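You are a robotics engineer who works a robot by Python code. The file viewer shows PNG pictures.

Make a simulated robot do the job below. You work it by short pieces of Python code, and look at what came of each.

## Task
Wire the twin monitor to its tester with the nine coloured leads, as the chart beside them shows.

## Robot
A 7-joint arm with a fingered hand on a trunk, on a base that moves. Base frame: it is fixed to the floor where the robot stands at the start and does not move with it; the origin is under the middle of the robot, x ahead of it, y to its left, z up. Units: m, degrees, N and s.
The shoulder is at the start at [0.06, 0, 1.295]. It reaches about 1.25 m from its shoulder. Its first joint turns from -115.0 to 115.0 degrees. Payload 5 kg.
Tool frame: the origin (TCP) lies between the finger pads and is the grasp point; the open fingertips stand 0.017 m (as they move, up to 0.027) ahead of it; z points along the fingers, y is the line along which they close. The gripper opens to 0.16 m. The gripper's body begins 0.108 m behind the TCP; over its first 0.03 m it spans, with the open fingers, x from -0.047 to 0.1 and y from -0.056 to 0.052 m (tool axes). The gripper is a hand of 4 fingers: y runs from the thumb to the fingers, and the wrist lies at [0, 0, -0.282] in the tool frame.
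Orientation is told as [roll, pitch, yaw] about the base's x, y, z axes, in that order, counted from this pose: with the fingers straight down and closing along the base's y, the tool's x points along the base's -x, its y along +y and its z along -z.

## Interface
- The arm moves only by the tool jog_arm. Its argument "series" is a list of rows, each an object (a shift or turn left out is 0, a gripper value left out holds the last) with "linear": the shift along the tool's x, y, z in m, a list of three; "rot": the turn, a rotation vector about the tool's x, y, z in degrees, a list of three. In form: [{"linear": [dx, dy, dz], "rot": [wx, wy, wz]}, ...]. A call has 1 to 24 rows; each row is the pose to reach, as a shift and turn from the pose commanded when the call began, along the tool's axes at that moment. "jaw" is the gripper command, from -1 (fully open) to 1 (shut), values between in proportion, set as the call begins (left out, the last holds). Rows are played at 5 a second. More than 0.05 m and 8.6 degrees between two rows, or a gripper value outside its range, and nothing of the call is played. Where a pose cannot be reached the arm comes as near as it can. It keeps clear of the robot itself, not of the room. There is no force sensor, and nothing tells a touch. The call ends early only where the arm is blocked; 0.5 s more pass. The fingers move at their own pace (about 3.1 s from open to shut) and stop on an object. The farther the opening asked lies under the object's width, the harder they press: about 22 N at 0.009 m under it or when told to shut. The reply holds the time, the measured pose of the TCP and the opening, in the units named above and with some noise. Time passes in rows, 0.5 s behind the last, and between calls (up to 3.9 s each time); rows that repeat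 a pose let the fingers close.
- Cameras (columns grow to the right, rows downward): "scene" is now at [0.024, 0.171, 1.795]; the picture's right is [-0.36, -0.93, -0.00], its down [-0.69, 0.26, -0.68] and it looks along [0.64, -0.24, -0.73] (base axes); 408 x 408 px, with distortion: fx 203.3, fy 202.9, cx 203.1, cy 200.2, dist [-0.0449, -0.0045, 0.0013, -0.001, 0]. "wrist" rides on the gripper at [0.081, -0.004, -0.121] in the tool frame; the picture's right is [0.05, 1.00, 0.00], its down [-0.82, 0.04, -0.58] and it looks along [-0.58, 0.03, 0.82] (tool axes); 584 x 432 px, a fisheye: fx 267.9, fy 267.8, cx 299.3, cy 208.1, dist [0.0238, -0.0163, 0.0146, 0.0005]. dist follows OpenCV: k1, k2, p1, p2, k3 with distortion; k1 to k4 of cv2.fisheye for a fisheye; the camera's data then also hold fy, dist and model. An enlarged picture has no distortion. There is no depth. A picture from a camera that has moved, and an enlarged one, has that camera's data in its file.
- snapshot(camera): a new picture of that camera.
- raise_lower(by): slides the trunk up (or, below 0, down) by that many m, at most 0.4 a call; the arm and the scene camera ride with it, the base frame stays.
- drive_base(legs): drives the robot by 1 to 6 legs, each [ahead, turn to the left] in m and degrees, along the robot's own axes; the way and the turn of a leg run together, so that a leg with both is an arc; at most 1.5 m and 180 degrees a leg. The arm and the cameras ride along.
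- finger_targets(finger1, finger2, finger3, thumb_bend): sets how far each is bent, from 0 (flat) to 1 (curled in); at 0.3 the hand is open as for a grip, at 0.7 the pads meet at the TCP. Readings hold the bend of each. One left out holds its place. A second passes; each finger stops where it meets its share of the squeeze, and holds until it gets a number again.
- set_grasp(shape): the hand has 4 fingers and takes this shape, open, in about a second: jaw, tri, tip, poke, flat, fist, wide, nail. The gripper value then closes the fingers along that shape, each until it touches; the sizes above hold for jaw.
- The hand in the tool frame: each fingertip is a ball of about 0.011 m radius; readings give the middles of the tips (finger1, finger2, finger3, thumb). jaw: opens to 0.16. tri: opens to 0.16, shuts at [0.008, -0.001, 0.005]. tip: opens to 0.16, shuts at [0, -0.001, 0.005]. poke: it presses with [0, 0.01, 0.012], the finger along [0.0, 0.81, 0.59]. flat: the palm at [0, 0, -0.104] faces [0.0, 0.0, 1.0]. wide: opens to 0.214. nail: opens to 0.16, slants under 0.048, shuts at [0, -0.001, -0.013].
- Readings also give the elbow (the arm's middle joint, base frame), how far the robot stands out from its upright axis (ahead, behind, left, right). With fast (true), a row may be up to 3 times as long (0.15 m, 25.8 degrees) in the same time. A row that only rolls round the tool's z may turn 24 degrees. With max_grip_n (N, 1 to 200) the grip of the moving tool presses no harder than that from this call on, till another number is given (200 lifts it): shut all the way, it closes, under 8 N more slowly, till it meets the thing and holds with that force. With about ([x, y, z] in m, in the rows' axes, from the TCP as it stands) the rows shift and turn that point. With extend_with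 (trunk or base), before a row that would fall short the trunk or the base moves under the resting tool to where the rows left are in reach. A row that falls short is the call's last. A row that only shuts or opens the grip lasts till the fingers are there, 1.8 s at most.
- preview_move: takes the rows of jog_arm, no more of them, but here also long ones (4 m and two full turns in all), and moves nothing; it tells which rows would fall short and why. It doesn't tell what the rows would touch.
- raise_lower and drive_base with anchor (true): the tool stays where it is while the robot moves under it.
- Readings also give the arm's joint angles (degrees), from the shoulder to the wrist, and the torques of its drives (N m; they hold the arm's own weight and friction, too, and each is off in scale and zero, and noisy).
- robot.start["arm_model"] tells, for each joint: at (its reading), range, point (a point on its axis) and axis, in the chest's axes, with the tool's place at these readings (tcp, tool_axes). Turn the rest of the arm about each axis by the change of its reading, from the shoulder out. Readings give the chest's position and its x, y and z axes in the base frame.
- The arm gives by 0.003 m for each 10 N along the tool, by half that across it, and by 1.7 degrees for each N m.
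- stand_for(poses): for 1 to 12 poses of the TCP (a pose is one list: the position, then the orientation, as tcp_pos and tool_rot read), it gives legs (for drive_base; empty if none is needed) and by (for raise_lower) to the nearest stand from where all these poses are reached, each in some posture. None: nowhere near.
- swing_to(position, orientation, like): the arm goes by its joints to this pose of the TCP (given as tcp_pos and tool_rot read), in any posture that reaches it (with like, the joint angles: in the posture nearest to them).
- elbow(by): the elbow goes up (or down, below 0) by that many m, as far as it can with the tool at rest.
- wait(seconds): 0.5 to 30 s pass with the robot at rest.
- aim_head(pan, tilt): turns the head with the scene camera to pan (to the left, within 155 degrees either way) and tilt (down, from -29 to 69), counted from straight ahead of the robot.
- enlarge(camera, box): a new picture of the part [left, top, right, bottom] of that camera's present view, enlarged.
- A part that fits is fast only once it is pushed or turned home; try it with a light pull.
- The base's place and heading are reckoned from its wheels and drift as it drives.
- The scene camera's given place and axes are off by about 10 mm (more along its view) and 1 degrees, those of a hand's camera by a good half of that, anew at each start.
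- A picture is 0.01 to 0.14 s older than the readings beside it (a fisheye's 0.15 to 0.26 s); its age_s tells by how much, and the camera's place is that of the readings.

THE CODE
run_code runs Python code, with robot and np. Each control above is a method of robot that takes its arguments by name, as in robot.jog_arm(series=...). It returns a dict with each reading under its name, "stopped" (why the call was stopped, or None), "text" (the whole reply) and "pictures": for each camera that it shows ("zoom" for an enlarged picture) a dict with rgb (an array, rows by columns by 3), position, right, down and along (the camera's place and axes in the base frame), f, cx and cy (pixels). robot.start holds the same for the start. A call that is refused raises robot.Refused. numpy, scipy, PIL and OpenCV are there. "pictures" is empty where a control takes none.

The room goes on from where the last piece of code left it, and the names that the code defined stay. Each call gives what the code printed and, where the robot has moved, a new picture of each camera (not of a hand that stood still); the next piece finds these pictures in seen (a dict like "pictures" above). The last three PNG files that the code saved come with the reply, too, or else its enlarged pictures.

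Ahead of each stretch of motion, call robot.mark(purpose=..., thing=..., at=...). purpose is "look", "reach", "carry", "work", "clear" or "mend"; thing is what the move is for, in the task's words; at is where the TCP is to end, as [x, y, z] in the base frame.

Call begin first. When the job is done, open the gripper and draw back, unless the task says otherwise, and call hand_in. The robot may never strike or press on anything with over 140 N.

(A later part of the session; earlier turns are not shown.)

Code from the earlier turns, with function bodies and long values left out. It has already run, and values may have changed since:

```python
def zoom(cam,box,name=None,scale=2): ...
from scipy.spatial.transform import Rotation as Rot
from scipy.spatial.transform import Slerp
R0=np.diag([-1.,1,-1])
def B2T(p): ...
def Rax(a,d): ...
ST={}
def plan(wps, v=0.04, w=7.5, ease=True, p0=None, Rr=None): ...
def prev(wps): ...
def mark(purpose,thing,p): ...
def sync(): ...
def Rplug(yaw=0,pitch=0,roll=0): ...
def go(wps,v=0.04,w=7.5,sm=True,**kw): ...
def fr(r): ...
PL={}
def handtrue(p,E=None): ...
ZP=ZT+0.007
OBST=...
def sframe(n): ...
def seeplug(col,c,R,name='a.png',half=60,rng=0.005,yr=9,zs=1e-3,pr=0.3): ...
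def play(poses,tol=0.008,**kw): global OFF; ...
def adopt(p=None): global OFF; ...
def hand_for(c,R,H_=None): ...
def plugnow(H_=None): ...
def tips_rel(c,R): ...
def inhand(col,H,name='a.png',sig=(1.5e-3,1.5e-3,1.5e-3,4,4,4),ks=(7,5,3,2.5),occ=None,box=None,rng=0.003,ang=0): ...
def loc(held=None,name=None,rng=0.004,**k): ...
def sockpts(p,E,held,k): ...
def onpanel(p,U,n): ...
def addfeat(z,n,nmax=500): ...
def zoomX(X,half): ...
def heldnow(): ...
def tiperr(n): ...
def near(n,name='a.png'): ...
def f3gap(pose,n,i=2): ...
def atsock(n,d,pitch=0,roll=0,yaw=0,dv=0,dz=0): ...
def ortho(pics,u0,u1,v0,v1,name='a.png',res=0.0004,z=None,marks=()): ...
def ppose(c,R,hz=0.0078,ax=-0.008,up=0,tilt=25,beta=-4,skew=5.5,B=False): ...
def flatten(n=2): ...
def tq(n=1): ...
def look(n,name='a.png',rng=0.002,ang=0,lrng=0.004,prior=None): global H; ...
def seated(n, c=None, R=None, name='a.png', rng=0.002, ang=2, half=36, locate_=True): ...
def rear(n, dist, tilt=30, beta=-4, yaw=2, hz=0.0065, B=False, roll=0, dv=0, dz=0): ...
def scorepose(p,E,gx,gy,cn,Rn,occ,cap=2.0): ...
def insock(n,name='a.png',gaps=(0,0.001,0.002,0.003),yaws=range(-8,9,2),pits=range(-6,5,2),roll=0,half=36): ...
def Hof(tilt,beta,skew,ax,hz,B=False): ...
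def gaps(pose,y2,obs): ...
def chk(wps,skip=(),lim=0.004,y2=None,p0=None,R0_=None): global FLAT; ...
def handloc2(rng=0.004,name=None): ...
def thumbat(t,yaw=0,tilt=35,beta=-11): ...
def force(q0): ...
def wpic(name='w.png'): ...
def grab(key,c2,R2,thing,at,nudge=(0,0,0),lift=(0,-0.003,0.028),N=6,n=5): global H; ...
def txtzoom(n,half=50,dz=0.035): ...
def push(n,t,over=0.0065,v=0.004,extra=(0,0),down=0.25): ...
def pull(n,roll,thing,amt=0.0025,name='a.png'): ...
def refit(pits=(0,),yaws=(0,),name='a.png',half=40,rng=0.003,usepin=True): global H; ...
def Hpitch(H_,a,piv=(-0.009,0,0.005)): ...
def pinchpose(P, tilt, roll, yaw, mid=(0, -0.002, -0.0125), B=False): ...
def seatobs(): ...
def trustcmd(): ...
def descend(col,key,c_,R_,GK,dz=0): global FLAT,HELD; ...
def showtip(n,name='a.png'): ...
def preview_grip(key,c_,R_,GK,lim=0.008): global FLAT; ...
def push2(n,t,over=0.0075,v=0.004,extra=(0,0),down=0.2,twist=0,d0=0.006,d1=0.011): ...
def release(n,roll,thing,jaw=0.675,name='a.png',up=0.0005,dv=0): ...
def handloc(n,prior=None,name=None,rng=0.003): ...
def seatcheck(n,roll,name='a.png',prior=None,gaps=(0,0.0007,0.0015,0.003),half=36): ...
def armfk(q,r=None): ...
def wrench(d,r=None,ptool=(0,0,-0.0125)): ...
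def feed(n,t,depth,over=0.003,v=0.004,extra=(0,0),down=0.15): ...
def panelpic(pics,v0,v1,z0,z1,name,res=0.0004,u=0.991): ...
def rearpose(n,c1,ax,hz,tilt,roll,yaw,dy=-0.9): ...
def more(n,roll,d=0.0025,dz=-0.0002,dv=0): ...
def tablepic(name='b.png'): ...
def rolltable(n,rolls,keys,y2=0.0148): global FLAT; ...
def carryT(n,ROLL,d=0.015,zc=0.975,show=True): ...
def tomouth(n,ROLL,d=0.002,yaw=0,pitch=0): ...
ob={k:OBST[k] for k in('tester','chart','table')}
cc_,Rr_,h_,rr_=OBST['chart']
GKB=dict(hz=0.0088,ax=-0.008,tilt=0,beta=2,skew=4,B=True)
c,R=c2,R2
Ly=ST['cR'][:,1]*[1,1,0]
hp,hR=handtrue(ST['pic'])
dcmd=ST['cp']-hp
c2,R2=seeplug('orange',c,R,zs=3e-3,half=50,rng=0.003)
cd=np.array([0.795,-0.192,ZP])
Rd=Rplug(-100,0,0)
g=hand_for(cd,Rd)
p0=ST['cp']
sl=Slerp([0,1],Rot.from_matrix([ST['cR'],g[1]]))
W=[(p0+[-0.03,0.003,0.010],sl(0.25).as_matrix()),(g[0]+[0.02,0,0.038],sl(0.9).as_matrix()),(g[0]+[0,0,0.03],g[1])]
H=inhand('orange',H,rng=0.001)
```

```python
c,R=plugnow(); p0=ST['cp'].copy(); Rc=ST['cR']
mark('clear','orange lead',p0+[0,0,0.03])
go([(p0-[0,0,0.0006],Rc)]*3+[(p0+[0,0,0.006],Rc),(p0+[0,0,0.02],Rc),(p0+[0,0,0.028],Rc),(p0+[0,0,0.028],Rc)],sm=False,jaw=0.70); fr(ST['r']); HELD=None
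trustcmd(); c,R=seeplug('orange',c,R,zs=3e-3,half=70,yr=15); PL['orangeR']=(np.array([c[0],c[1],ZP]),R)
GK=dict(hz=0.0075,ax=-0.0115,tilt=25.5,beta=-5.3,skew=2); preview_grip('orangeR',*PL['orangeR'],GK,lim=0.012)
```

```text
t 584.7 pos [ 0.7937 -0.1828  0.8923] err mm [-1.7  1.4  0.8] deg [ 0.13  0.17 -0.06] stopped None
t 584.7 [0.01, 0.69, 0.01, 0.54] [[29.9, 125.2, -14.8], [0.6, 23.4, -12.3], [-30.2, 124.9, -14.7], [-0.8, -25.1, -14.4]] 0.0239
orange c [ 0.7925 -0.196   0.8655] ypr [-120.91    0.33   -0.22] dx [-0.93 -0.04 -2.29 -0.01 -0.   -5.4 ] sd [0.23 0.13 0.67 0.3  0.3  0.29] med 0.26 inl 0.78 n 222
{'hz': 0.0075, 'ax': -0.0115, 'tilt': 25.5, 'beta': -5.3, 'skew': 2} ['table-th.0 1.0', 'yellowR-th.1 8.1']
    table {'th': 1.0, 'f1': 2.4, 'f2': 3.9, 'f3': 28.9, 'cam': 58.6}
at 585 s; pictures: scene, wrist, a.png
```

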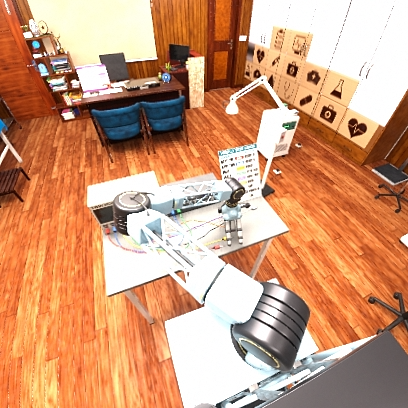

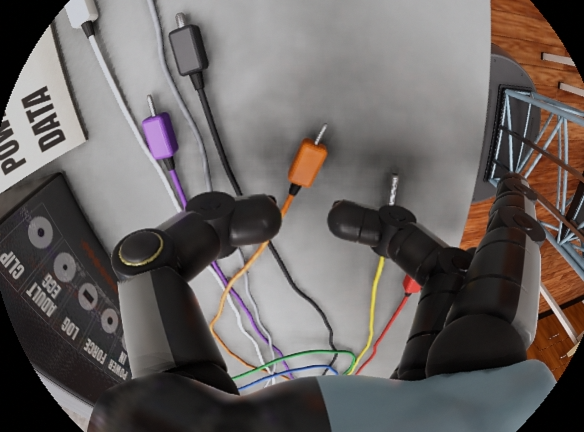

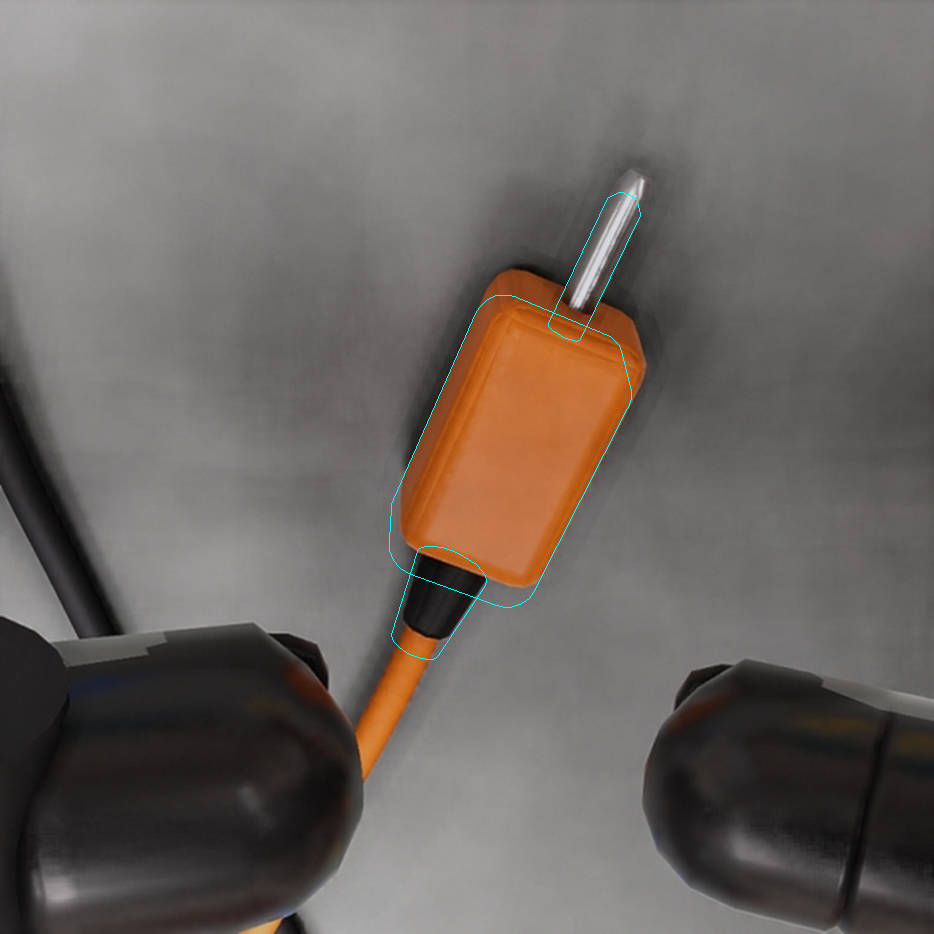

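```python
c,R=seeplug('orange',c+R[:,0]*0.0025,R,zs=3e-3,half=70,rng=0.003,yr=3); PL['orangeR']=(np.array([c[0],c[1],ZP]),R); c,R=PL['orangeR']
adopt(); hv=ppose(c,R,up=0.028,**GK); p0=ST['cp']; Rc=ST['cR']; print(ST['r']['joint angles'])
def handR(yaw,tilt,beta): return Rax('z',yaw)@Rax('y',-tilt)@R0@Rax('x',beta)
y0=Rot.from_matrix(Rc@R0.T).as_euler('ZYX',degrees=True); print(y0,Rot.from_matrix(hv[1]@R0.T).as_euler('ZYX',degrees=True))
W=[(p0+[0,0,0.012],handR(50,2,-1)),(p0+[0,-0.003,0.018],handR(-20,10,-3)),(hv[0]+[0,0,0.014],handR(-85,20,-5)),hv,hv,hv]
print(prev(W)); chk(W,y2=0.0225,lim=0.02)
```

```text
orange c [ 0.791  -0.1985  0.8657] ypr [-120.89    0.33   -0.26] dx [-0.24 -0.25 -2.07 -0.05  0.01  0.02] sd [0.15 0.09 0.41 0.28 0.3  0.25] med 0.19 inl 0.92 n 224
[-34.8, 88.5, -73.4, 116.2, -84.2, -73.5, -71.5]
[78.5653  1.0944 -0.1554] [-118.7723  -25.1566    5.0227]
every row is in reach
fingertips at the last pose, as now bent (base frame): [[0.875, -0.363, 0.904], [0.775, -0.326, 0.906], [0.842, -0.406, 0.93], [0.737, -0.297, 0.904]]
near: {} of 70
at 585 s; pictures: scene, wrist, a.png
```

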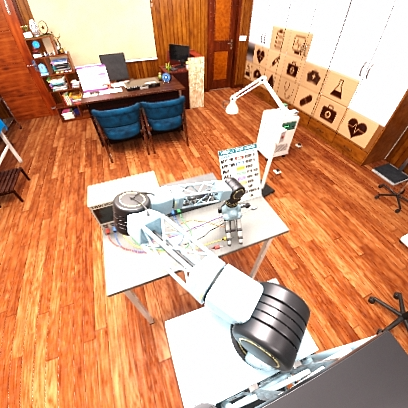

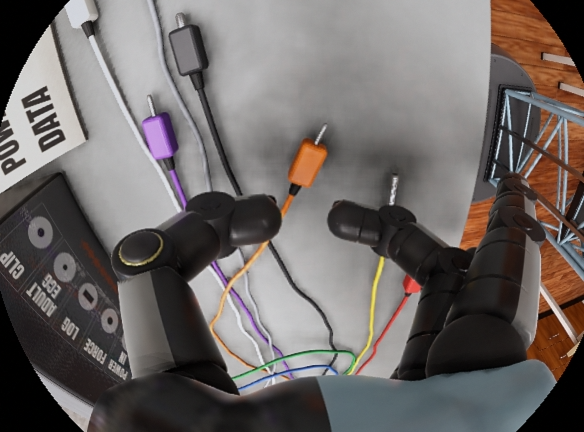

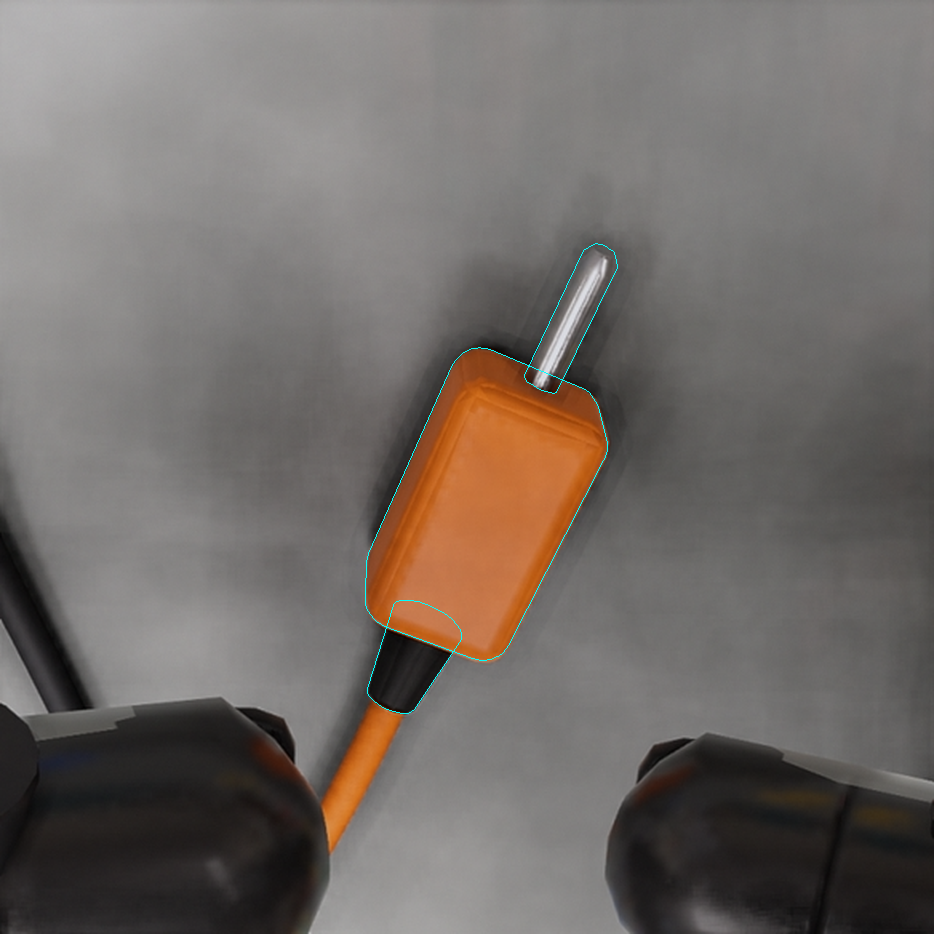

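```python
mark('reach','orange lead, tester end',ppose(c,R,**GK)[0])
ps=[]; ang=[-7,-21,-39,-59,-79,-99,-117,-131,-140]
for i,a in enumerate(ang): ps.append((p0+[0,0,0.012*min(1,(i+1)/3)],Rc@Rax('z',-a)))
print(Rot.from_matrix(ps[-1][1]@R0.T).as_euler('ZYX',degrees=True))
ps+=plan([(hv[0],hv[1]),hv,hv],0.02,7.5,p0=ps[-1][0],Rr=ps[-1][1]); print(len(ps))
play(ps); fr(ST['r']); print(ST['r']['joint angles'])
trustcmd(); c,R=seeplug('orange',c,R,zs=3e-3,half=60)
```

```text
[-61.4285  -0.9382  -0.5845]
20
Traceback (most recent call last):
  File "code326", line 6, in <module>
    play(ps); fr(ST['r']); print(ST['r']['joint angles'])
    ~~~~^^^^
  File "code94", line 8, in play
    r=robot.jog_arm(series=rows_of(ch,ST['cp'],ST['cR']),**(kw if i==0 else {k:v for k,v in kw.items() if k!='jaw'}))
Refused: row 2 steps farther than a row can; nothing moved
at 585 s; pictures: scene, wrist
```

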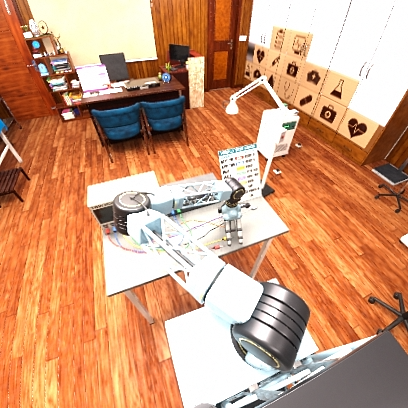

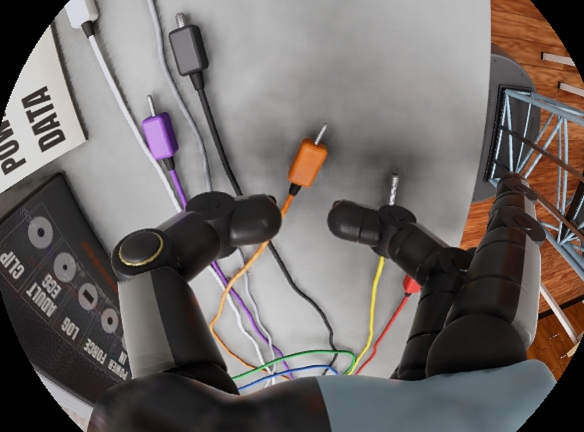

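```python
ps=[(p0+[0,0,0.010],Rc@Rax('z',-a)) for a in ang]
ps+=plan([(hv[0],hv[1]),hv,hv],0.02,7.5,p0=ps[-1][0],Rr=ps[-1][1]); print(len(ps))
play(ps); fr(ST['r']); print(ST['r']['joint angles'])
trustcmd(); c,R=seeplug('orange',c,R,zs=3e-3,half=60)
```

```text
20
t 588.9 pos [ 0.7992 -0.1951  0.8932] err mm [ 3.  -0.8  1. ] deg [ 0.11 -0.15  0.25] stopped None
t 588.9 [0.01, 0.69, 0.01, 0.54] [[29.9, 125.2, -14.8], [0.6, 23.4, -12.3], [-30.2, 124.9, -14.7], [-0.8, -25.1, -14.4]] 0.0239
[-45.7, 94.3, -74.8, 114.0, -96.8, -58.0, 143.0]
orange c [ 0.7894 -0.2013  0.8659] ypr [-120.76    0.23   -0.18] dx [ 2.3   0.51 -1.9   0.08 -0.1   0.13] sd [0.39 0.08 0.29 0.27 0.27 0.23] med 0.25 inl 0.94 n 185
at 589 s; pictures: scene, wrist, a.png
```

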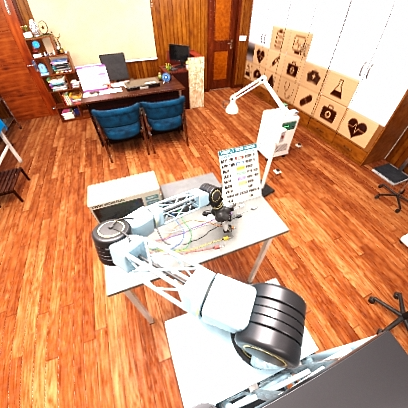

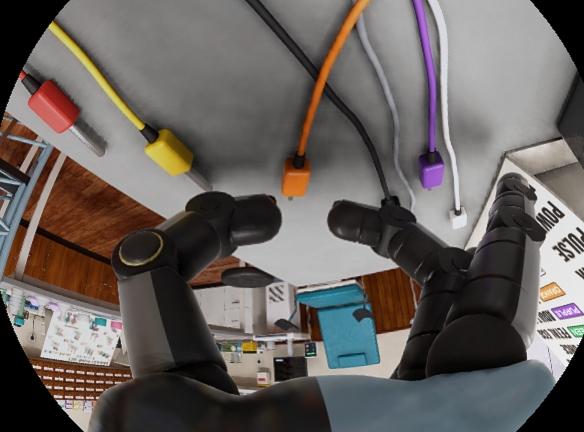

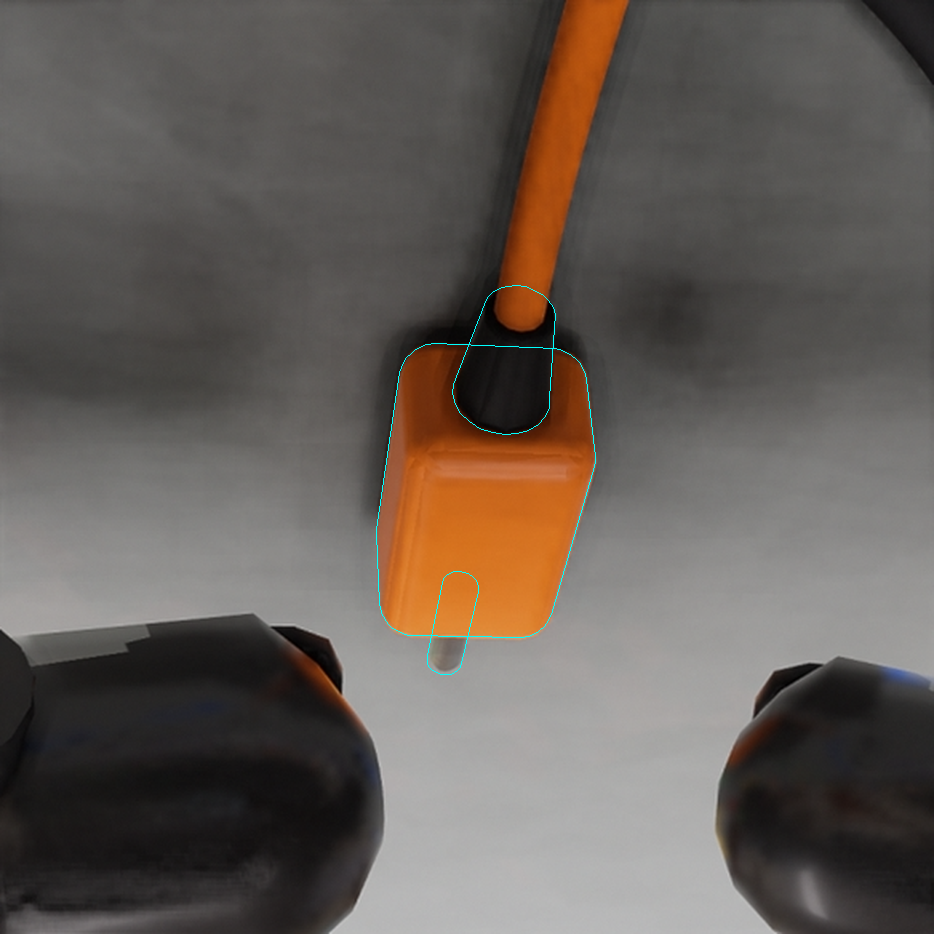

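```python
print('elbow',B2T(np.array(ST['r']['elbow'])))
preview_grip('orangeR',c+[0,0,0.0019],R,GK,lim=0.012)
c2,R2,m=descend('orange','orangeR',c,R,GK)
```

```text
elbow [0.6435 0.3336 1.2519]
{'hz': 0.0075, 'ax': -0.0115, 'tilt': 25.5, 'beta': -5.3, 'skew': 2} ['table-th.0 1.0', 'yellowR-th.1 7.7', 'yellowRpin-th.1 11.1']
    table {'th': 1.0, 'f1': 2.4, 'f2': 3.9, 'f3': 28.9, 'cam': 58.3}
t 590.1 pos [ 0.796  -0.1962  0.8612] err mm [ 1.4  0.9 -1. ] deg [-0.03  0.15  0.11] stopped None
orange c [ 0.7921 -0.2002  0.8675] ypr [-120.87    0.5    -0.3 ] dx [-2.14 -0.5   1.23 -0.12  0.27 -0.11] sd [0.23 0.05 0.13 0.26 0.22 0.12] med 0.36 inl 0.95 n 305
tips in plug: f2 [-14.2  24.    8.2] th [-10.  -24.4   6.6] mid [-12.1  -0.2   7.4] f1 [-49.6 123.8   6.1]
at 590 s; pictures: scene, wrist, a.png
```

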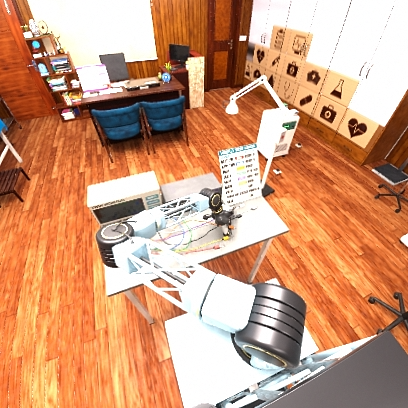

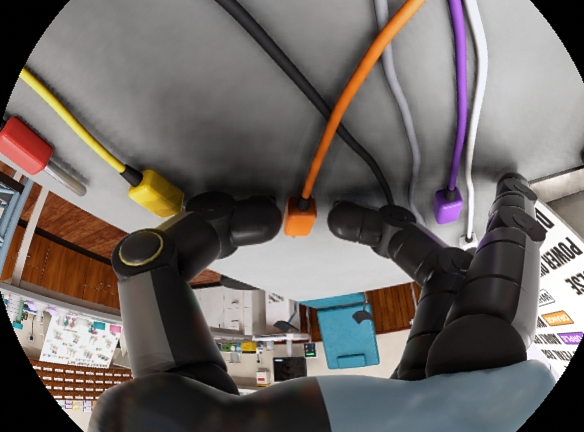

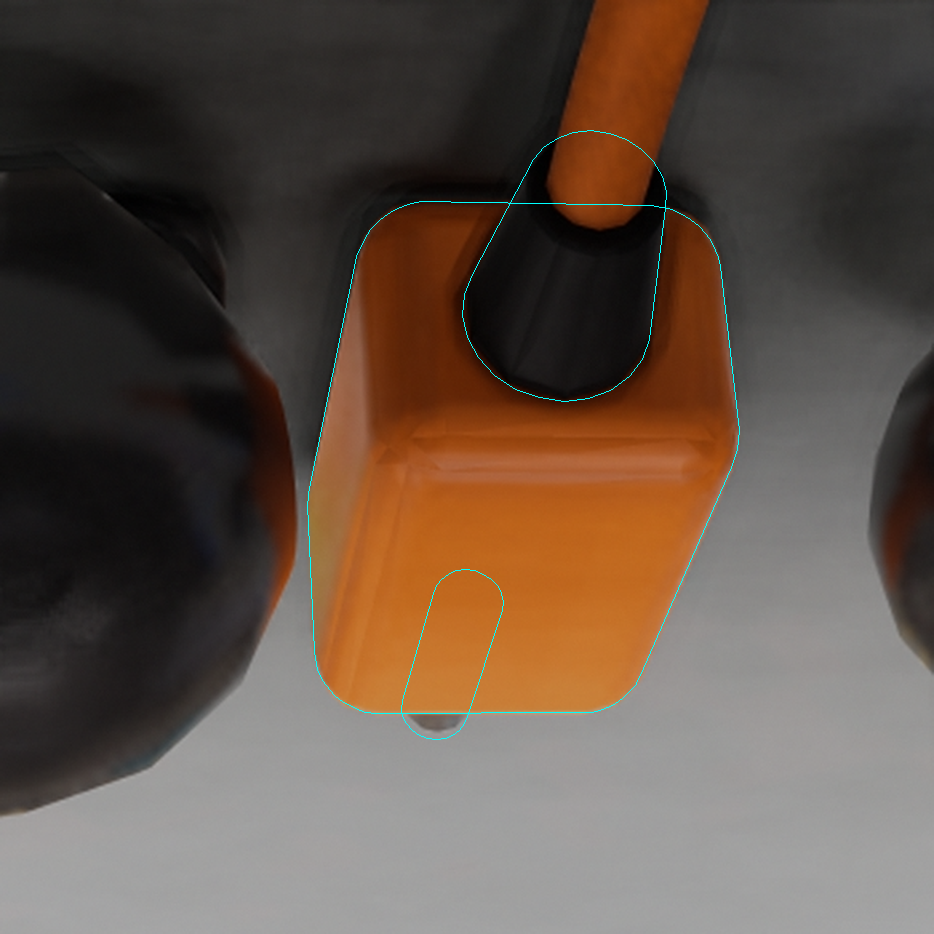

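```python
grab('orangeR',c2,R2,'orange lead, tester end',sframe('T2')[0]-[0.03,0,0],nudge=(0.001,-0.0007,-0.0002),lift=(0.001,0.003,0.028))
rolltable('T2',(4,8,10,12),('T1','T1tail','T0','M8'))
```

```text
t 591.6 pos [ 0.7973 -0.1952  0.8636] err mm [3.7 2.4 1.5] deg [-0.27 -0.56  0.28] stopped None
t 591.6 [0.08, 0.73, 0.12, 0.57] [[30.8, 114.0, -7.5], [-0.1, 16.2, -12.1], [-29.8, 112.7, -4.1], [0.5, -20.0, -13.5]] 0.0125
t 592.7 pos [ 0.7955 -0.1929  0.8885] err mm [ 1.   1.7 -1.6] deg [-0.17  0.06  0.29] stopped None
t 592.7 [0.15, 0.73, 0.24, 0.57] [[30.4, 106.8, -1.8], [0.5, 15.3, -11.6], [-29.8, 97.5, 2.8], [0.5, -20.0, -13.5]] 0.0121
orange c [ 0.7924 -0.1964  0.8952] ypr [-120.58    0.56    3.32] dx [-0.03  0.16 -0.04 -2.54  0.15  0.09] sd [0.81 0.12 0.45 0.4  0.57 0.28] med 0.22 inl 0.96 n 142
tips in plug [[-12.3, 15.9, 5.5], [-10.4, -19.4, 6.4]] H [-7.26 -1.64 -2.21] tilt 25.7 change mm [ 0.19 -0.19  0.27] deg [3.46 0.14 0.1 ]
4 T1 f2.0  -1.8 | T1tail f2.0   2.6 | T0 f2.1  18.0 | M8 f3.0  19.2 | table th.0  46.8 f3 [0.982  0.1392 0.9458] gap -1.6 f1 [0.928 0.138 0.919]
8 T1 f2.0  -0.1 | T1tail f2.0   4.8 | T0 f2.1  20.6 | M8 f3.0  28.0 | table th.0  45.6 f3 [0.982  0.1365 0.9544] gap -1.6 f1 [0.928 0.138 0.927]
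10 T1 f2.0   0.8 | T1tail f2.0   5.9 | T0 f2.1  21.9 | M8 f1.0  30.0 | table th.0  45.0 f3 [0.982  0.135  0.9586] gap -1.6 f1 [0.928 0.137 0.932]
12 T1 f2.0   1.7 | T1tail f2.0   6.9 | T0 f2.1  23.2 | M8 f1.0  31.9 | table th.0  44.4 f3 [0.982  0.1333 0.9628] gap -1.7 f1 [0.928 0.136 0.936]
at 593 s; pictures: scene, wrist, a.png
```

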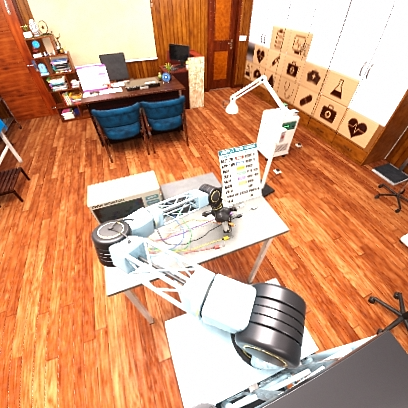

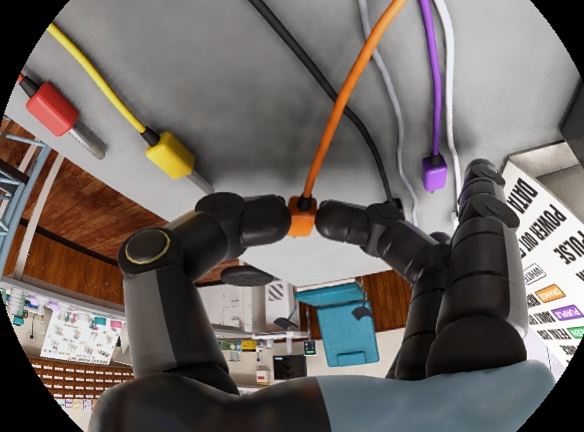

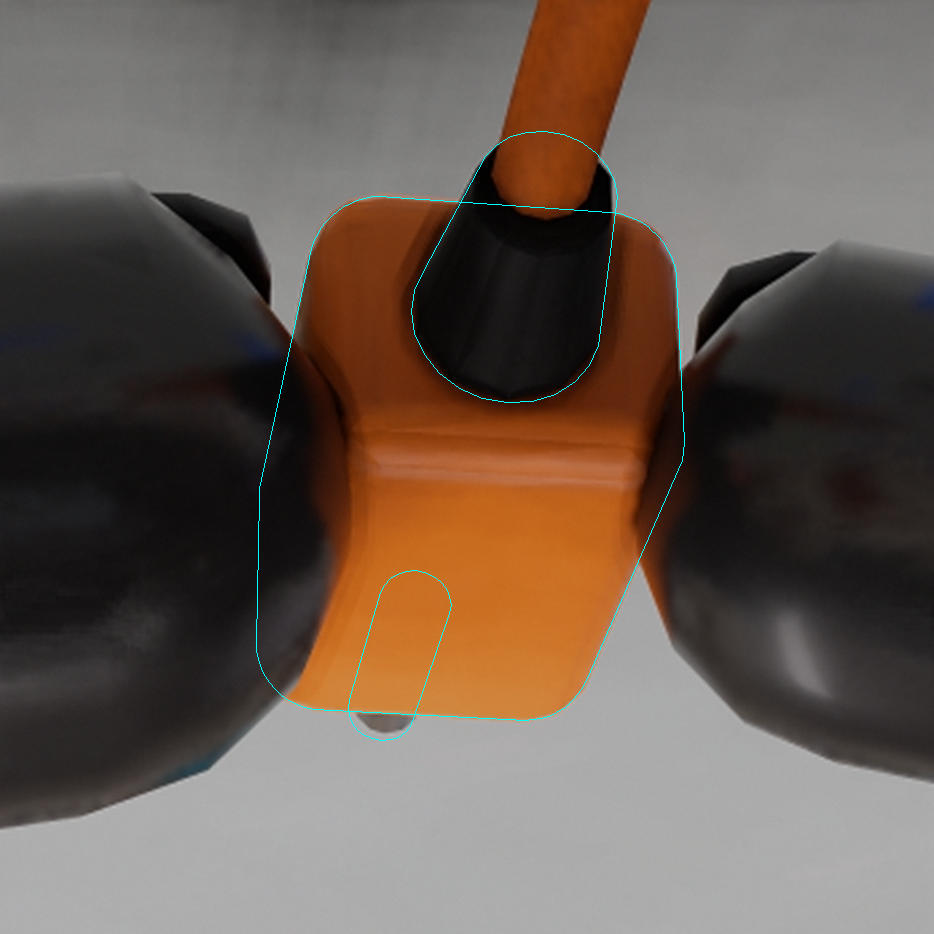

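```python
rolltable('T2',(17,20,23),('T1','T1tail','T0','M8'))
adopt(); ROLL=20; W=carryT('T2',ROLL,zc=0.96)
go(W,v=0.03,jaw=1,max_grip_n=200); fr(ST['r']); flatten(); print(ST['r']['joint angles'])
look('T2',name=None,rng=0,lrng=0.005); refit(pits=(-6,-3,0,3),yaws=(-2,0,2),half=40); t=tiperr('T2')
```

```text
17 T1 f2.0   3.9 | T1tail f2.0   9.5 | T0 f2.1  26.7 | M8 f1.0  38.2 | table th.1  42.7 f3 [0.982  0.1285 0.9729] gap -1.7 f1 [0.928 0.134 0.946]
20 T1 f2.0   5.1 | T1tail f2.0  10.9 | T0 f2.1  28.9 | M8 f1.0  42.7 | table th.1  40.5 f3 [0.982  0.1252 0.9787] gap -1.7 f1 [0.928 0.132 0.952]
23 T1 f2.0   6.3 | T1tail f2.0  12.2 | T0 f2.1  31.0 | M8 f1.0  47.6 | table th.1  38.3 f3 [0.982  0.1216 0.9844] gap -1.7 f1 [0.928 0.13  0.958]
[0.9426 0.018  0.9082]
every row is in reach

near: {'T1tail-f2.0': (11.8, 58)} of 61
t 598.0 pos [0.942  0.0156 0.91  ] err mm [-0.6 -2.4  1.8] deg [-0.13 -0.11 -0.29] stopped None
t 598.0 [0.21, 0.73, 0.27, 0.58] [[29.7, 101.1, 1.6], [0.5, 15.3, -11.6], [-30.0, 93.7, 3.8], [-0.6, -17.6, -15.1]] 0.0102
t 599.8 [0.02, 0.73, 0.0, 0.58] [[29.9, 123.3, -14.2], [0.5, 15.3, -11.6], [-29.7, 126.1, -15.9], [-0.6, -17.6, -15.1]] 0.1297
[-45.9, 96.5, -75.3, 115.0, -46.2, -93.1, 16.3]
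locate dpos [-1.83  1.58 -0.41] drot [-0.12  0.01  0.2 ] med 0.20 inl 0.96 n 1179 ['T1', 'T2', 'T3', 'T6', 'T7', 'txt']
true-cmd [-2.6  -0.55  1.27]
orange c [0.9452 0.0148 0.9143] ypr [ 1.44 -1.06 19.4 ] dx [-0.53  0.39  0.33 -0.37 -0.47  1.56] sd [0.98 0.16 0.53 0.42 0.7  0.28] med 0.21 inl 1.00 n 123
tips in plug [[-11.3, 15.8, 5.3], [-10.2, -17.2, 8.0]] H [-6.95 -1.2  -2.71] tilt 25.3 change mm [-0.53  0.39  0.33] deg [-0.37 -0.47  1.56]
finger gap 30.2
tip rel. hole mm [-18.16   0.33   2.25] ypr [ 1.25 -1.06 19.4 ]
orange c [0.9449 0.0147 0.9145] ypr [ 1.42 -0.91 19.35] dx [-0.32 -0.03 -0.32 -0.05  0.13 -0.07] sd [1.09 0.16 0.6  0.5  0.78 0.32] med 0.24 inl 0.91 n 124
tilt 25.4
tips in plug: f2 [-11.1  15.8   5.1] th [ -9.9 -17.2   7.8] mid [-10.5  -0.7   6.4] f1 [-44.2 122.5  -1.9]
tip rel. hole mm [-18.47   0.23   2.33] ypr [ 1.23 -0.91 19.35]
at 600 s; pictures: scene, wrist, a.png
```

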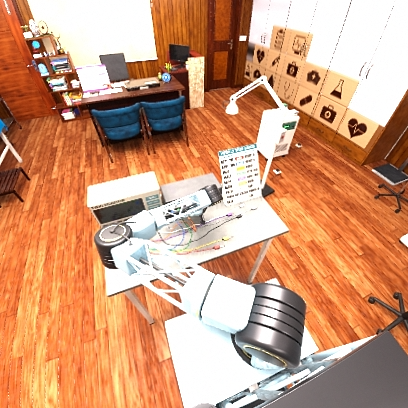

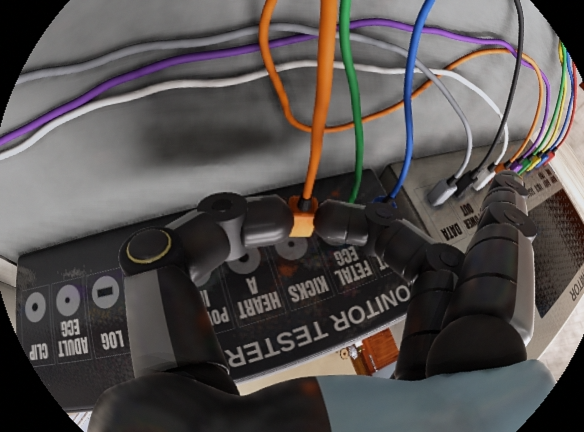

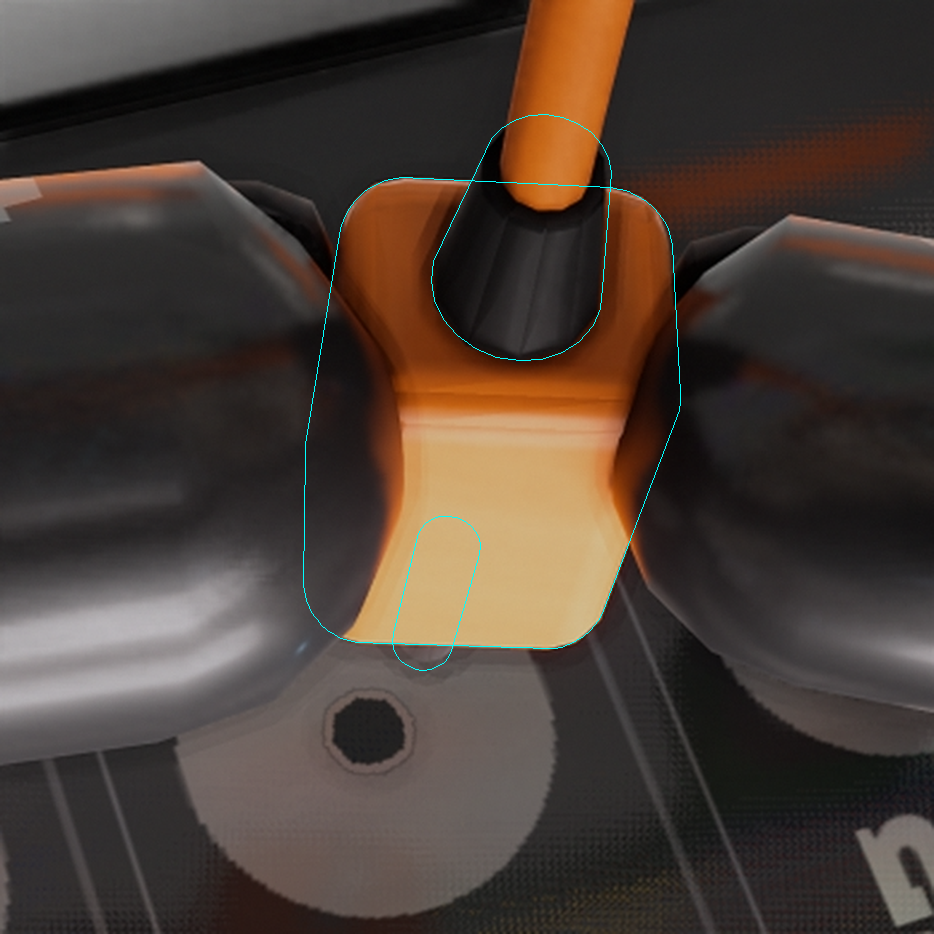

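```python
t=tomouth('T2',ROLL,yaw=0.5)
```

```text
t 600.7 pos [0.9561 0.0175 0.907 ] err mm [-0.4 -0.2 -0.8] deg [ 0.22 -0.03 -0.4 ] stopped None
t 600.7 [0.02, 0.73, 0.0, 0.58] [[29.9, 123.3, -14.2], [0.5, 15.3, -11.6], [-29.7, 126.1, -15.9], [-0.6, -17.6, -15.1]] 0.1294
locate dpos [-1.15  1.77 -0.14] drot [-0.02  0.04  0.17] med 0.23 inl 0.93 n 803 ['T2', 'T3', 'T6', 'T7', 'txt']
true-cmd [ 0.3  -0.01 -0.47]
orange c [0.9617 0.0148 0.9121] ypr [ 0.5   0.02 20.23] dx [ 0.08  0.   -0.05  0.02  0.03  0.04] sd [1.   0.15 0.55 0.44 0.71 0.29] med 0.21 inl 1.00 n 122
tips in plug [[-11.1, 15.8, 5.2], [-10.0, -17.1, 7.8]] H [-6.8  -1.22 -2.93] tilt 25.5 change mm [ 0.08  0.   -0.05] deg [0.02 0.03 0.04]
finger gap 10.6
tip rel. hole mm [-1.63 -0.12 -0.54] ypr [ 0.32  0.02 20.23]
orange c [0.9617 0.0148 0.912 ] ypr [ 0.49  0.15 20.19] dx [-0.03 -0.04 -0.   -0.03  0.11 -0.06] sd [0.97 0.14 0.53 0.45 0.69 0.28] med 0.25 inl 0.91 n 138
tilt 25.6
tips in plug: f2 [-11.1  15.9   5.2] th [-10.  -17.1   7.8] mid [-10.5  -0.6   6.5] f1 [-44.3 122.5  -2. ]
tip rel. hole mm [-1.66 -0.16 -0.62] ypr [ 0.3   0.15 20.19]
at 601 s; pictures: scene, wrist, a.png
```

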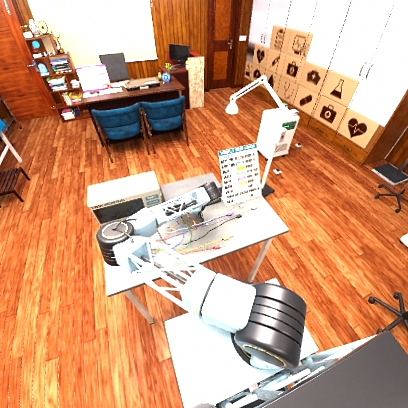

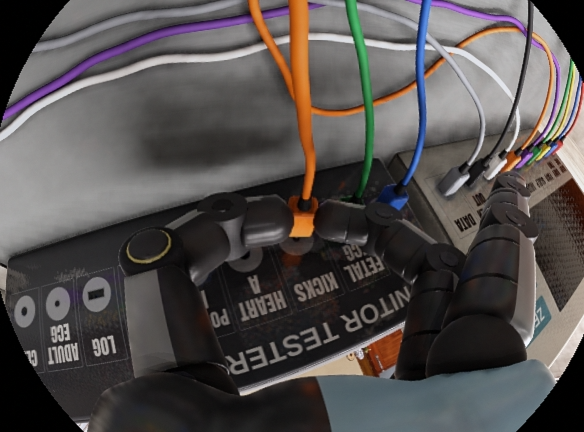

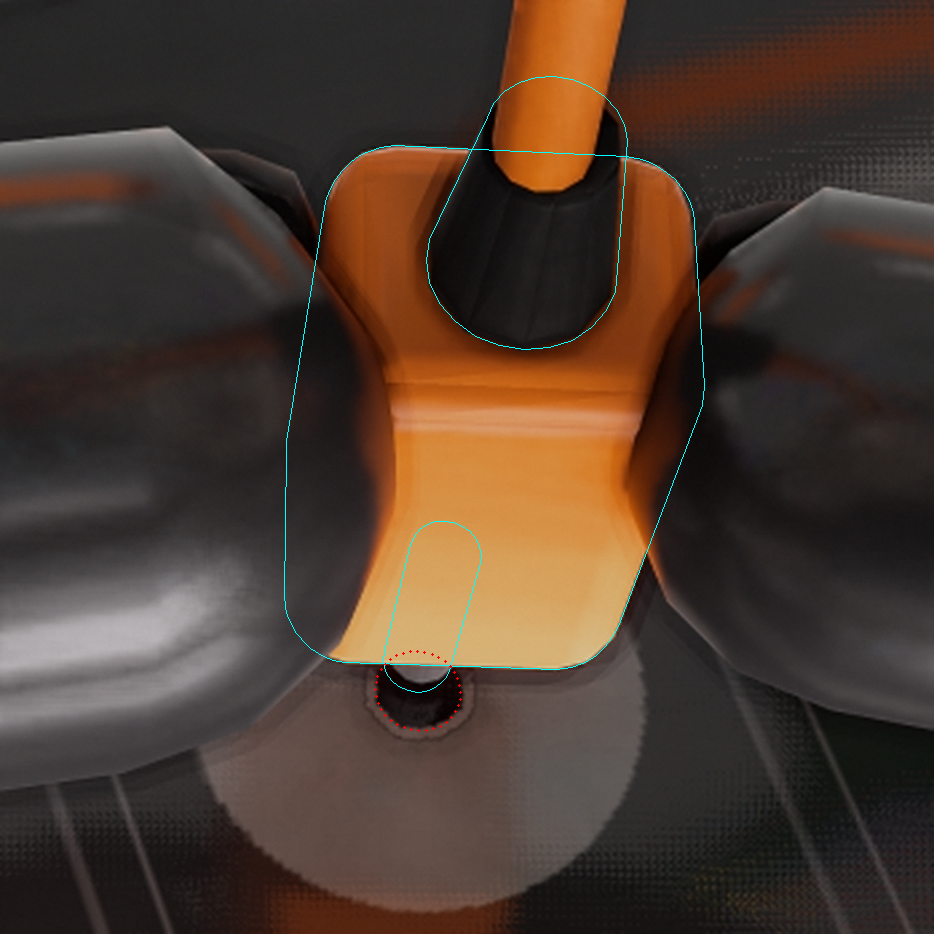

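```python
mark('work','orange lead, push into the tester',hand_for(*atsock('T2',-0.014,roll=ROLL))[0])
push2('T2',t,over=0.0065,twist=2.3); wrench(tq()-ST['q0']); fr(ST['r'])
c1,R1=seatcheck('T2',ROLL,prior=ST['h0'],gaps=(0,0.0007,0.0015,0.003,0.005,0.007)); print(f3gap(handtrue(ST['pic']),'T2'))
```

```text
t 602.8 pos [0.972  0.0185 0.9066] err mm [-6.5  0.3 -0.2] deg [ 0.44 -0.07 -0.59] stopped None
dtorque [-1.   -4.96 -3.83 -4.75  3.43  1.58 -0.01] F ~ 7.2 / -6.1 N
F by hand (u,v,z) [14.1  1.   1.1] resid [-0.23 -0.11  0.1   0.23  0.08  0.52 -0.01]
t 602.8 [0.01, 0.73, 0.0, 0.58] [[29.6, 123.3, -14.9], [0.5, 15.3, -11.6], [-29.7, 126.1, -15.9], [-0.6, -17.6, -15.1]] 0.1298
locate dpos [-1.34 -0.34  0.5 ] drot [-0.06  0.01  0.21] med 0.26 inl 0.89 n 720 ['T2', 'T3', 'T5', 'T6', 'T7', 'txt']
true-cmd [-6.09 -1.57  0.75]
hand vs prior [ 0.11 -1.53 -0.38]
orange c [0.977  0.0143 0.9126] ypr [ 2.37 -0.85 20.24] dx [ 0.37 -0.    0.33  0.24 -2.02 -0.13] sd [0.8  0.19 0.21 0.43 0.58 0.26] med 0.24 inl 1.00 n 124
T2 front face gap 0.31 lat -0.38 0.19 ypr [ 2.2 -0.9 20.2]
tips in plug: f2 [-10.8  15.4   5.2] th [ -9.6 -17.6   7.8] mid [-10.2  -1.1   6.5] f1 [-44.1 122.   -0.8]
-0.3
at 603 s; pictures: scene, wrist, a.png
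```

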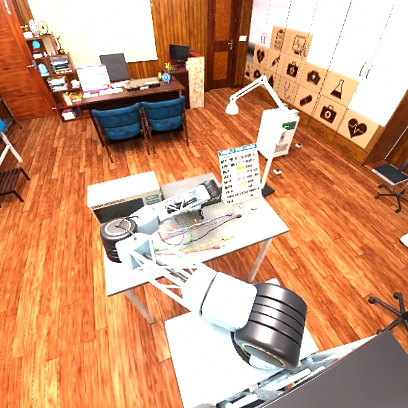

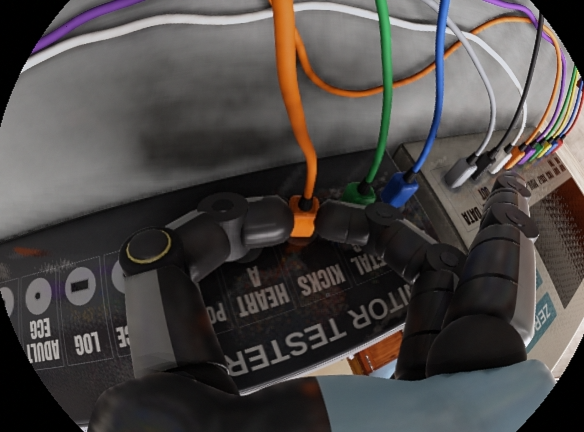

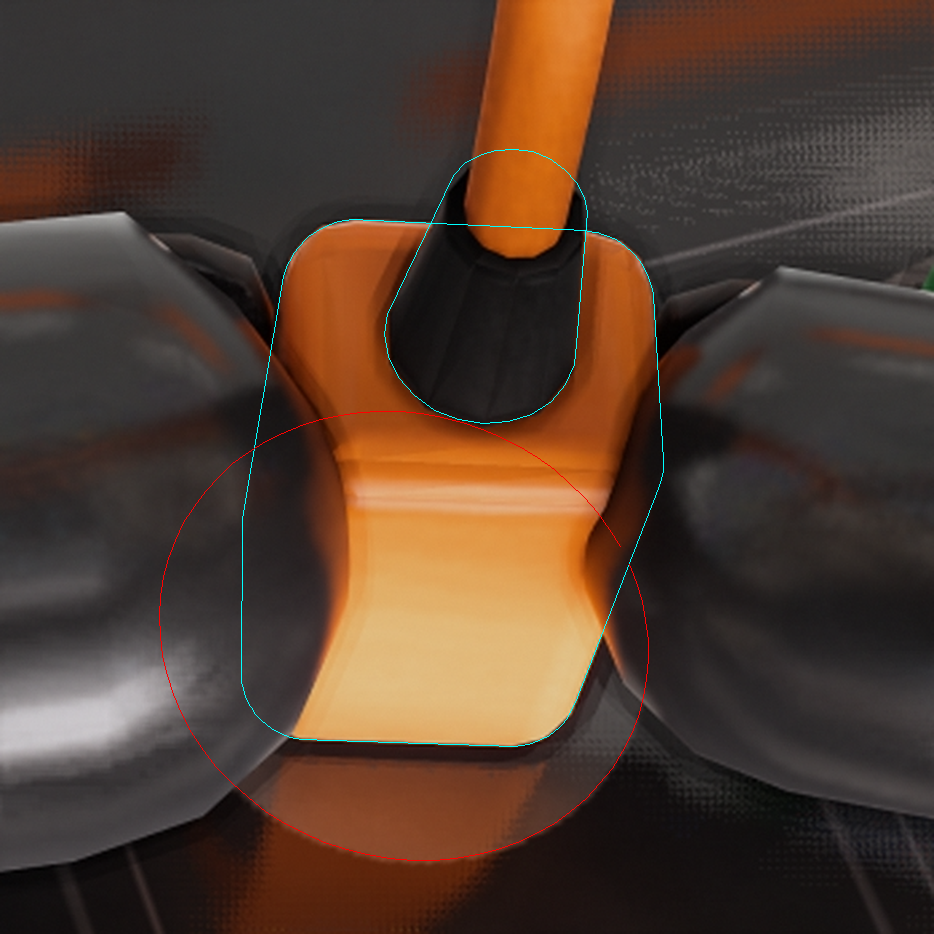

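```python
c1,R1=more('T2',ROLL,d=0.0015,dv=-0.0003)
c1,R1=pull('T2',ROLL,'orange lead',amt=0.003); wrench(tq()-ST['q0'])
```

```text
t 603.5 pos [0.9725 0.0184 0.9064] err mm [-7.5  0.4 -0.2] deg [ 0.44 -0.11 -0.61] stopped None
F by hand (u,v,z) [21.  -1.  -1.9] resid [-0.06  0.27 -0.42 -0.25 -0.42 -0.18 -0.03]
locate dpos [-1.28 -0.3   0.53] drot [-0.07  0.03  0.17] med 0.27 inl 0.88 n 712 ['T2', 'T3', 'T5', 'T6', 'T7', 'txt']
true-cmd [-6.94 -1.46  0.74]
hand vs prior [ 0.65 -0.19 -0.21]
orange c [0.9771 0.0142 0.9125] ypr [ 2.49 -0.77 20.16] dx [ 0.46 -0.04  0.28  0.16 -1.9  -0.05] sd [0.82 0.18 0.21 0.43 0.59 0.25] med 0.22 inl 1.00 n 123
T2 front face gap 0.22 lat -0.41 0.14 ypr [ 2.3 -0.8 20.2]
tips in plug: f2 [-10.2  15.2   5.1] th [ -9.1 -17.8   7.6] mid [-9.7 -1.3  6.4] f1 [-43.3 121.9  -0.9]
t 604.2 pos [0.9712 0.0175 0.9066] err mm [ 1.1  0.3 -0.4] deg [ 0.34 -0.26 -0.44] stopped None
dtorque [ 0.14  1.65  1.41  1.02 -1.31 -0.48 -0.06] F ~ -1.5 / 1.8 N
locate dpos [-0.91  0.74  0.45] drot [-0.    0.01  0.13] med 0.28 inl 0.89 n 723 ['T2', 'T3', 'T5', 'T6', 'T7', 'txt']
true-cmd [ 2.04 -0.62  0.53]
hand vs prior [-0.96  0.11  0.16]
orange c [0.9773 0.0144 0.9123] ypr [ 2.16 -1.36 20.18] dx [-0.02  0.08  0.22  0.18 -0.34  0.1 ] sd [0.77 0.18 0.23 0.43 0.56 0.26] med 0.24 inl 1.00 n 124
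T2 front face gap 0.02 lat -0.24 0.07 ypr [ 2.  -1.4 20.2]
tips in plug: f2 [-11.4  15.2   5.6] th [-10.1 -17.8   8.1] mid [-10.8  -1.3   6.9] f1 [-45.9 122.8  -0.9]
F by hand (u,v,z) [-3.8 -0.  -1.1] resid [ 0.12  0.   -0.09 -0.19 -0.31 -0.17 -0.06]
at 604 s; pictures: scene, wrist, a.png
```

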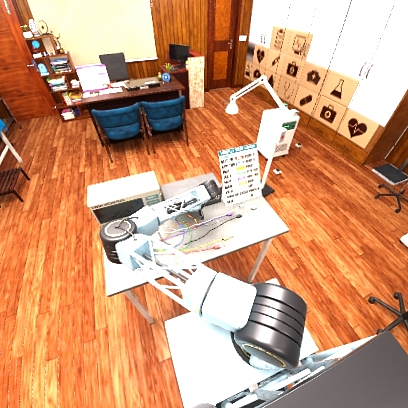

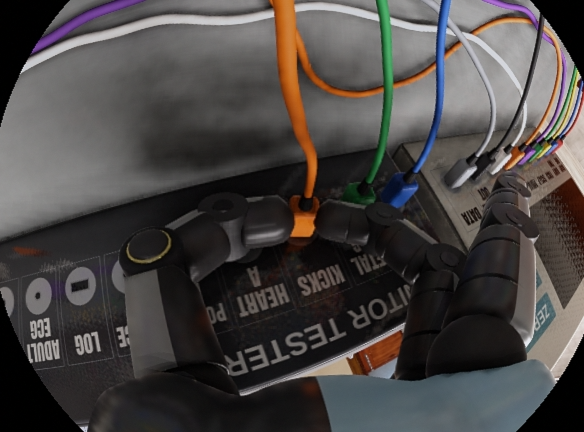

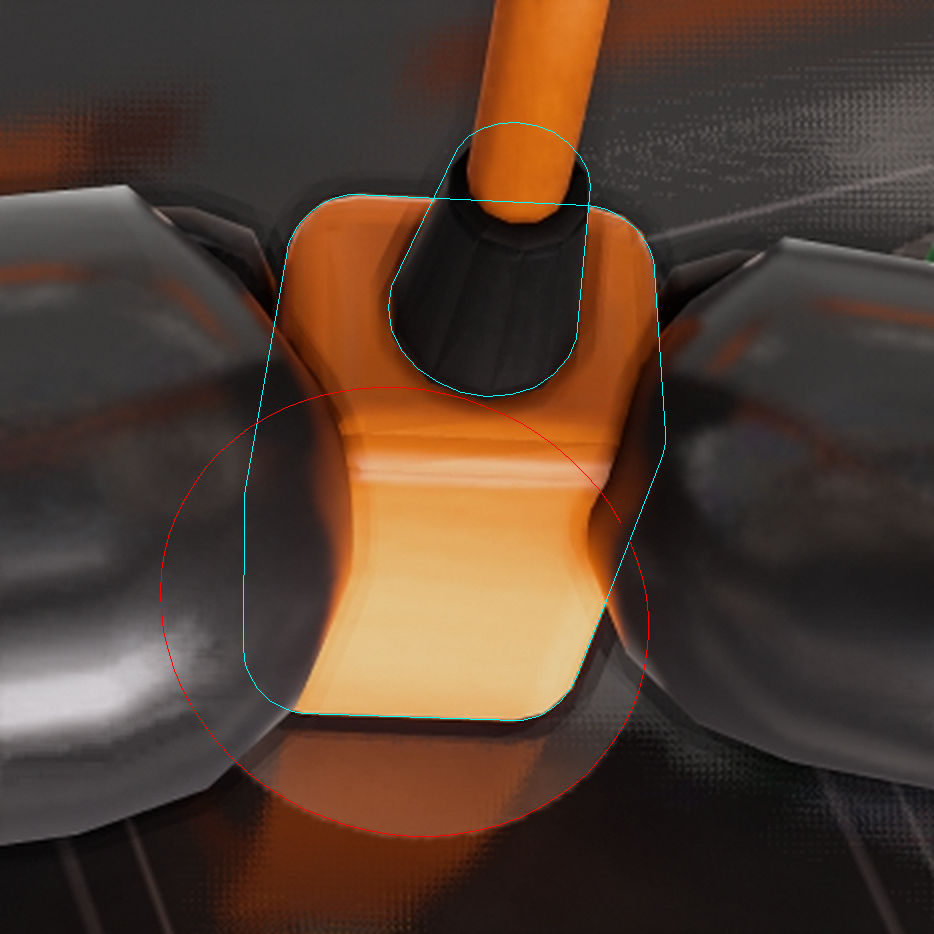

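```python
c1,R1=release('T2',ROLL,'orange lead',jaw=0.78,up=0.001,dv=-0.0005); HELD=None
for n,roll in (('T0',7.5),):
    cc,RR_=insock(n,name=None,gaps=(0,0.0007,0.0015,0.002),yaws=range(-2,3,1),pits=range(-2,3,1),roll=roll)
zoom('scene',[150,190,230,270],'c.png',1.6); tablepic()
```

```text
t 605.3 pos [0.972  0.0167 0.9081] err mm [ 0.7 -0.   0.1] deg [ 0.31 -0.1  -0.34] stopped None
t 605.3 [0.04, 0.71, 0.0, 0.55] [[29.5, 119.8, -10.7], [-0.4, 19.4, -12.2], [-29.7, 126.7, -16.7], [0.8, -22.4, -14.8]] 0.0177
locate dpos [-2.51  1.11 -0.49] drot [-0.01  0.03  0.18] med 0.29 inl 0.89 n 770 ['T2', 'T3', 'T6', 'T7', 'txt']
true-cmd [-0.04 -0.38  0.08]
hand vs prior [-0.86 -0.26  0.55]
orange c [0.9772 0.0146 0.9122] ypr [ 1.73 -1.7  19.83] dx [-0.19  0.06  0.23 -0.18 -0.81 -0.19] sd [0.31 0.07 0.09 0.35 0.3  0.15] med 0.39 inl 0.89 n 272
T2 front face gap 0.19 lat -0.22 0.02 ypr [ 1.5 -1.7 19.8]
tips in plug: f2 [-11.8  19.1   7.7] th [-11.4 -22.8   7.9] mid [-11.6  -1.9   7.8] f1 [-44.5 118.1  -2.1]
blue c [0.9763 0.0862 0.9129] ypr [1.11 0.11 8.23] dx [-0.13 -0.44  0.3   0.74 -1.03 -0.94] sd [0.32 0.17 0.14 0.56 0.28 0.42] med 0.25 inl 0.89 n 256
T0 front face gap 0.81 lat -0.73 0.27 ypr [0.9 0.1 8.2]
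at 605 s; pictures: scene, wrist, a.png, c.png, b.png
```

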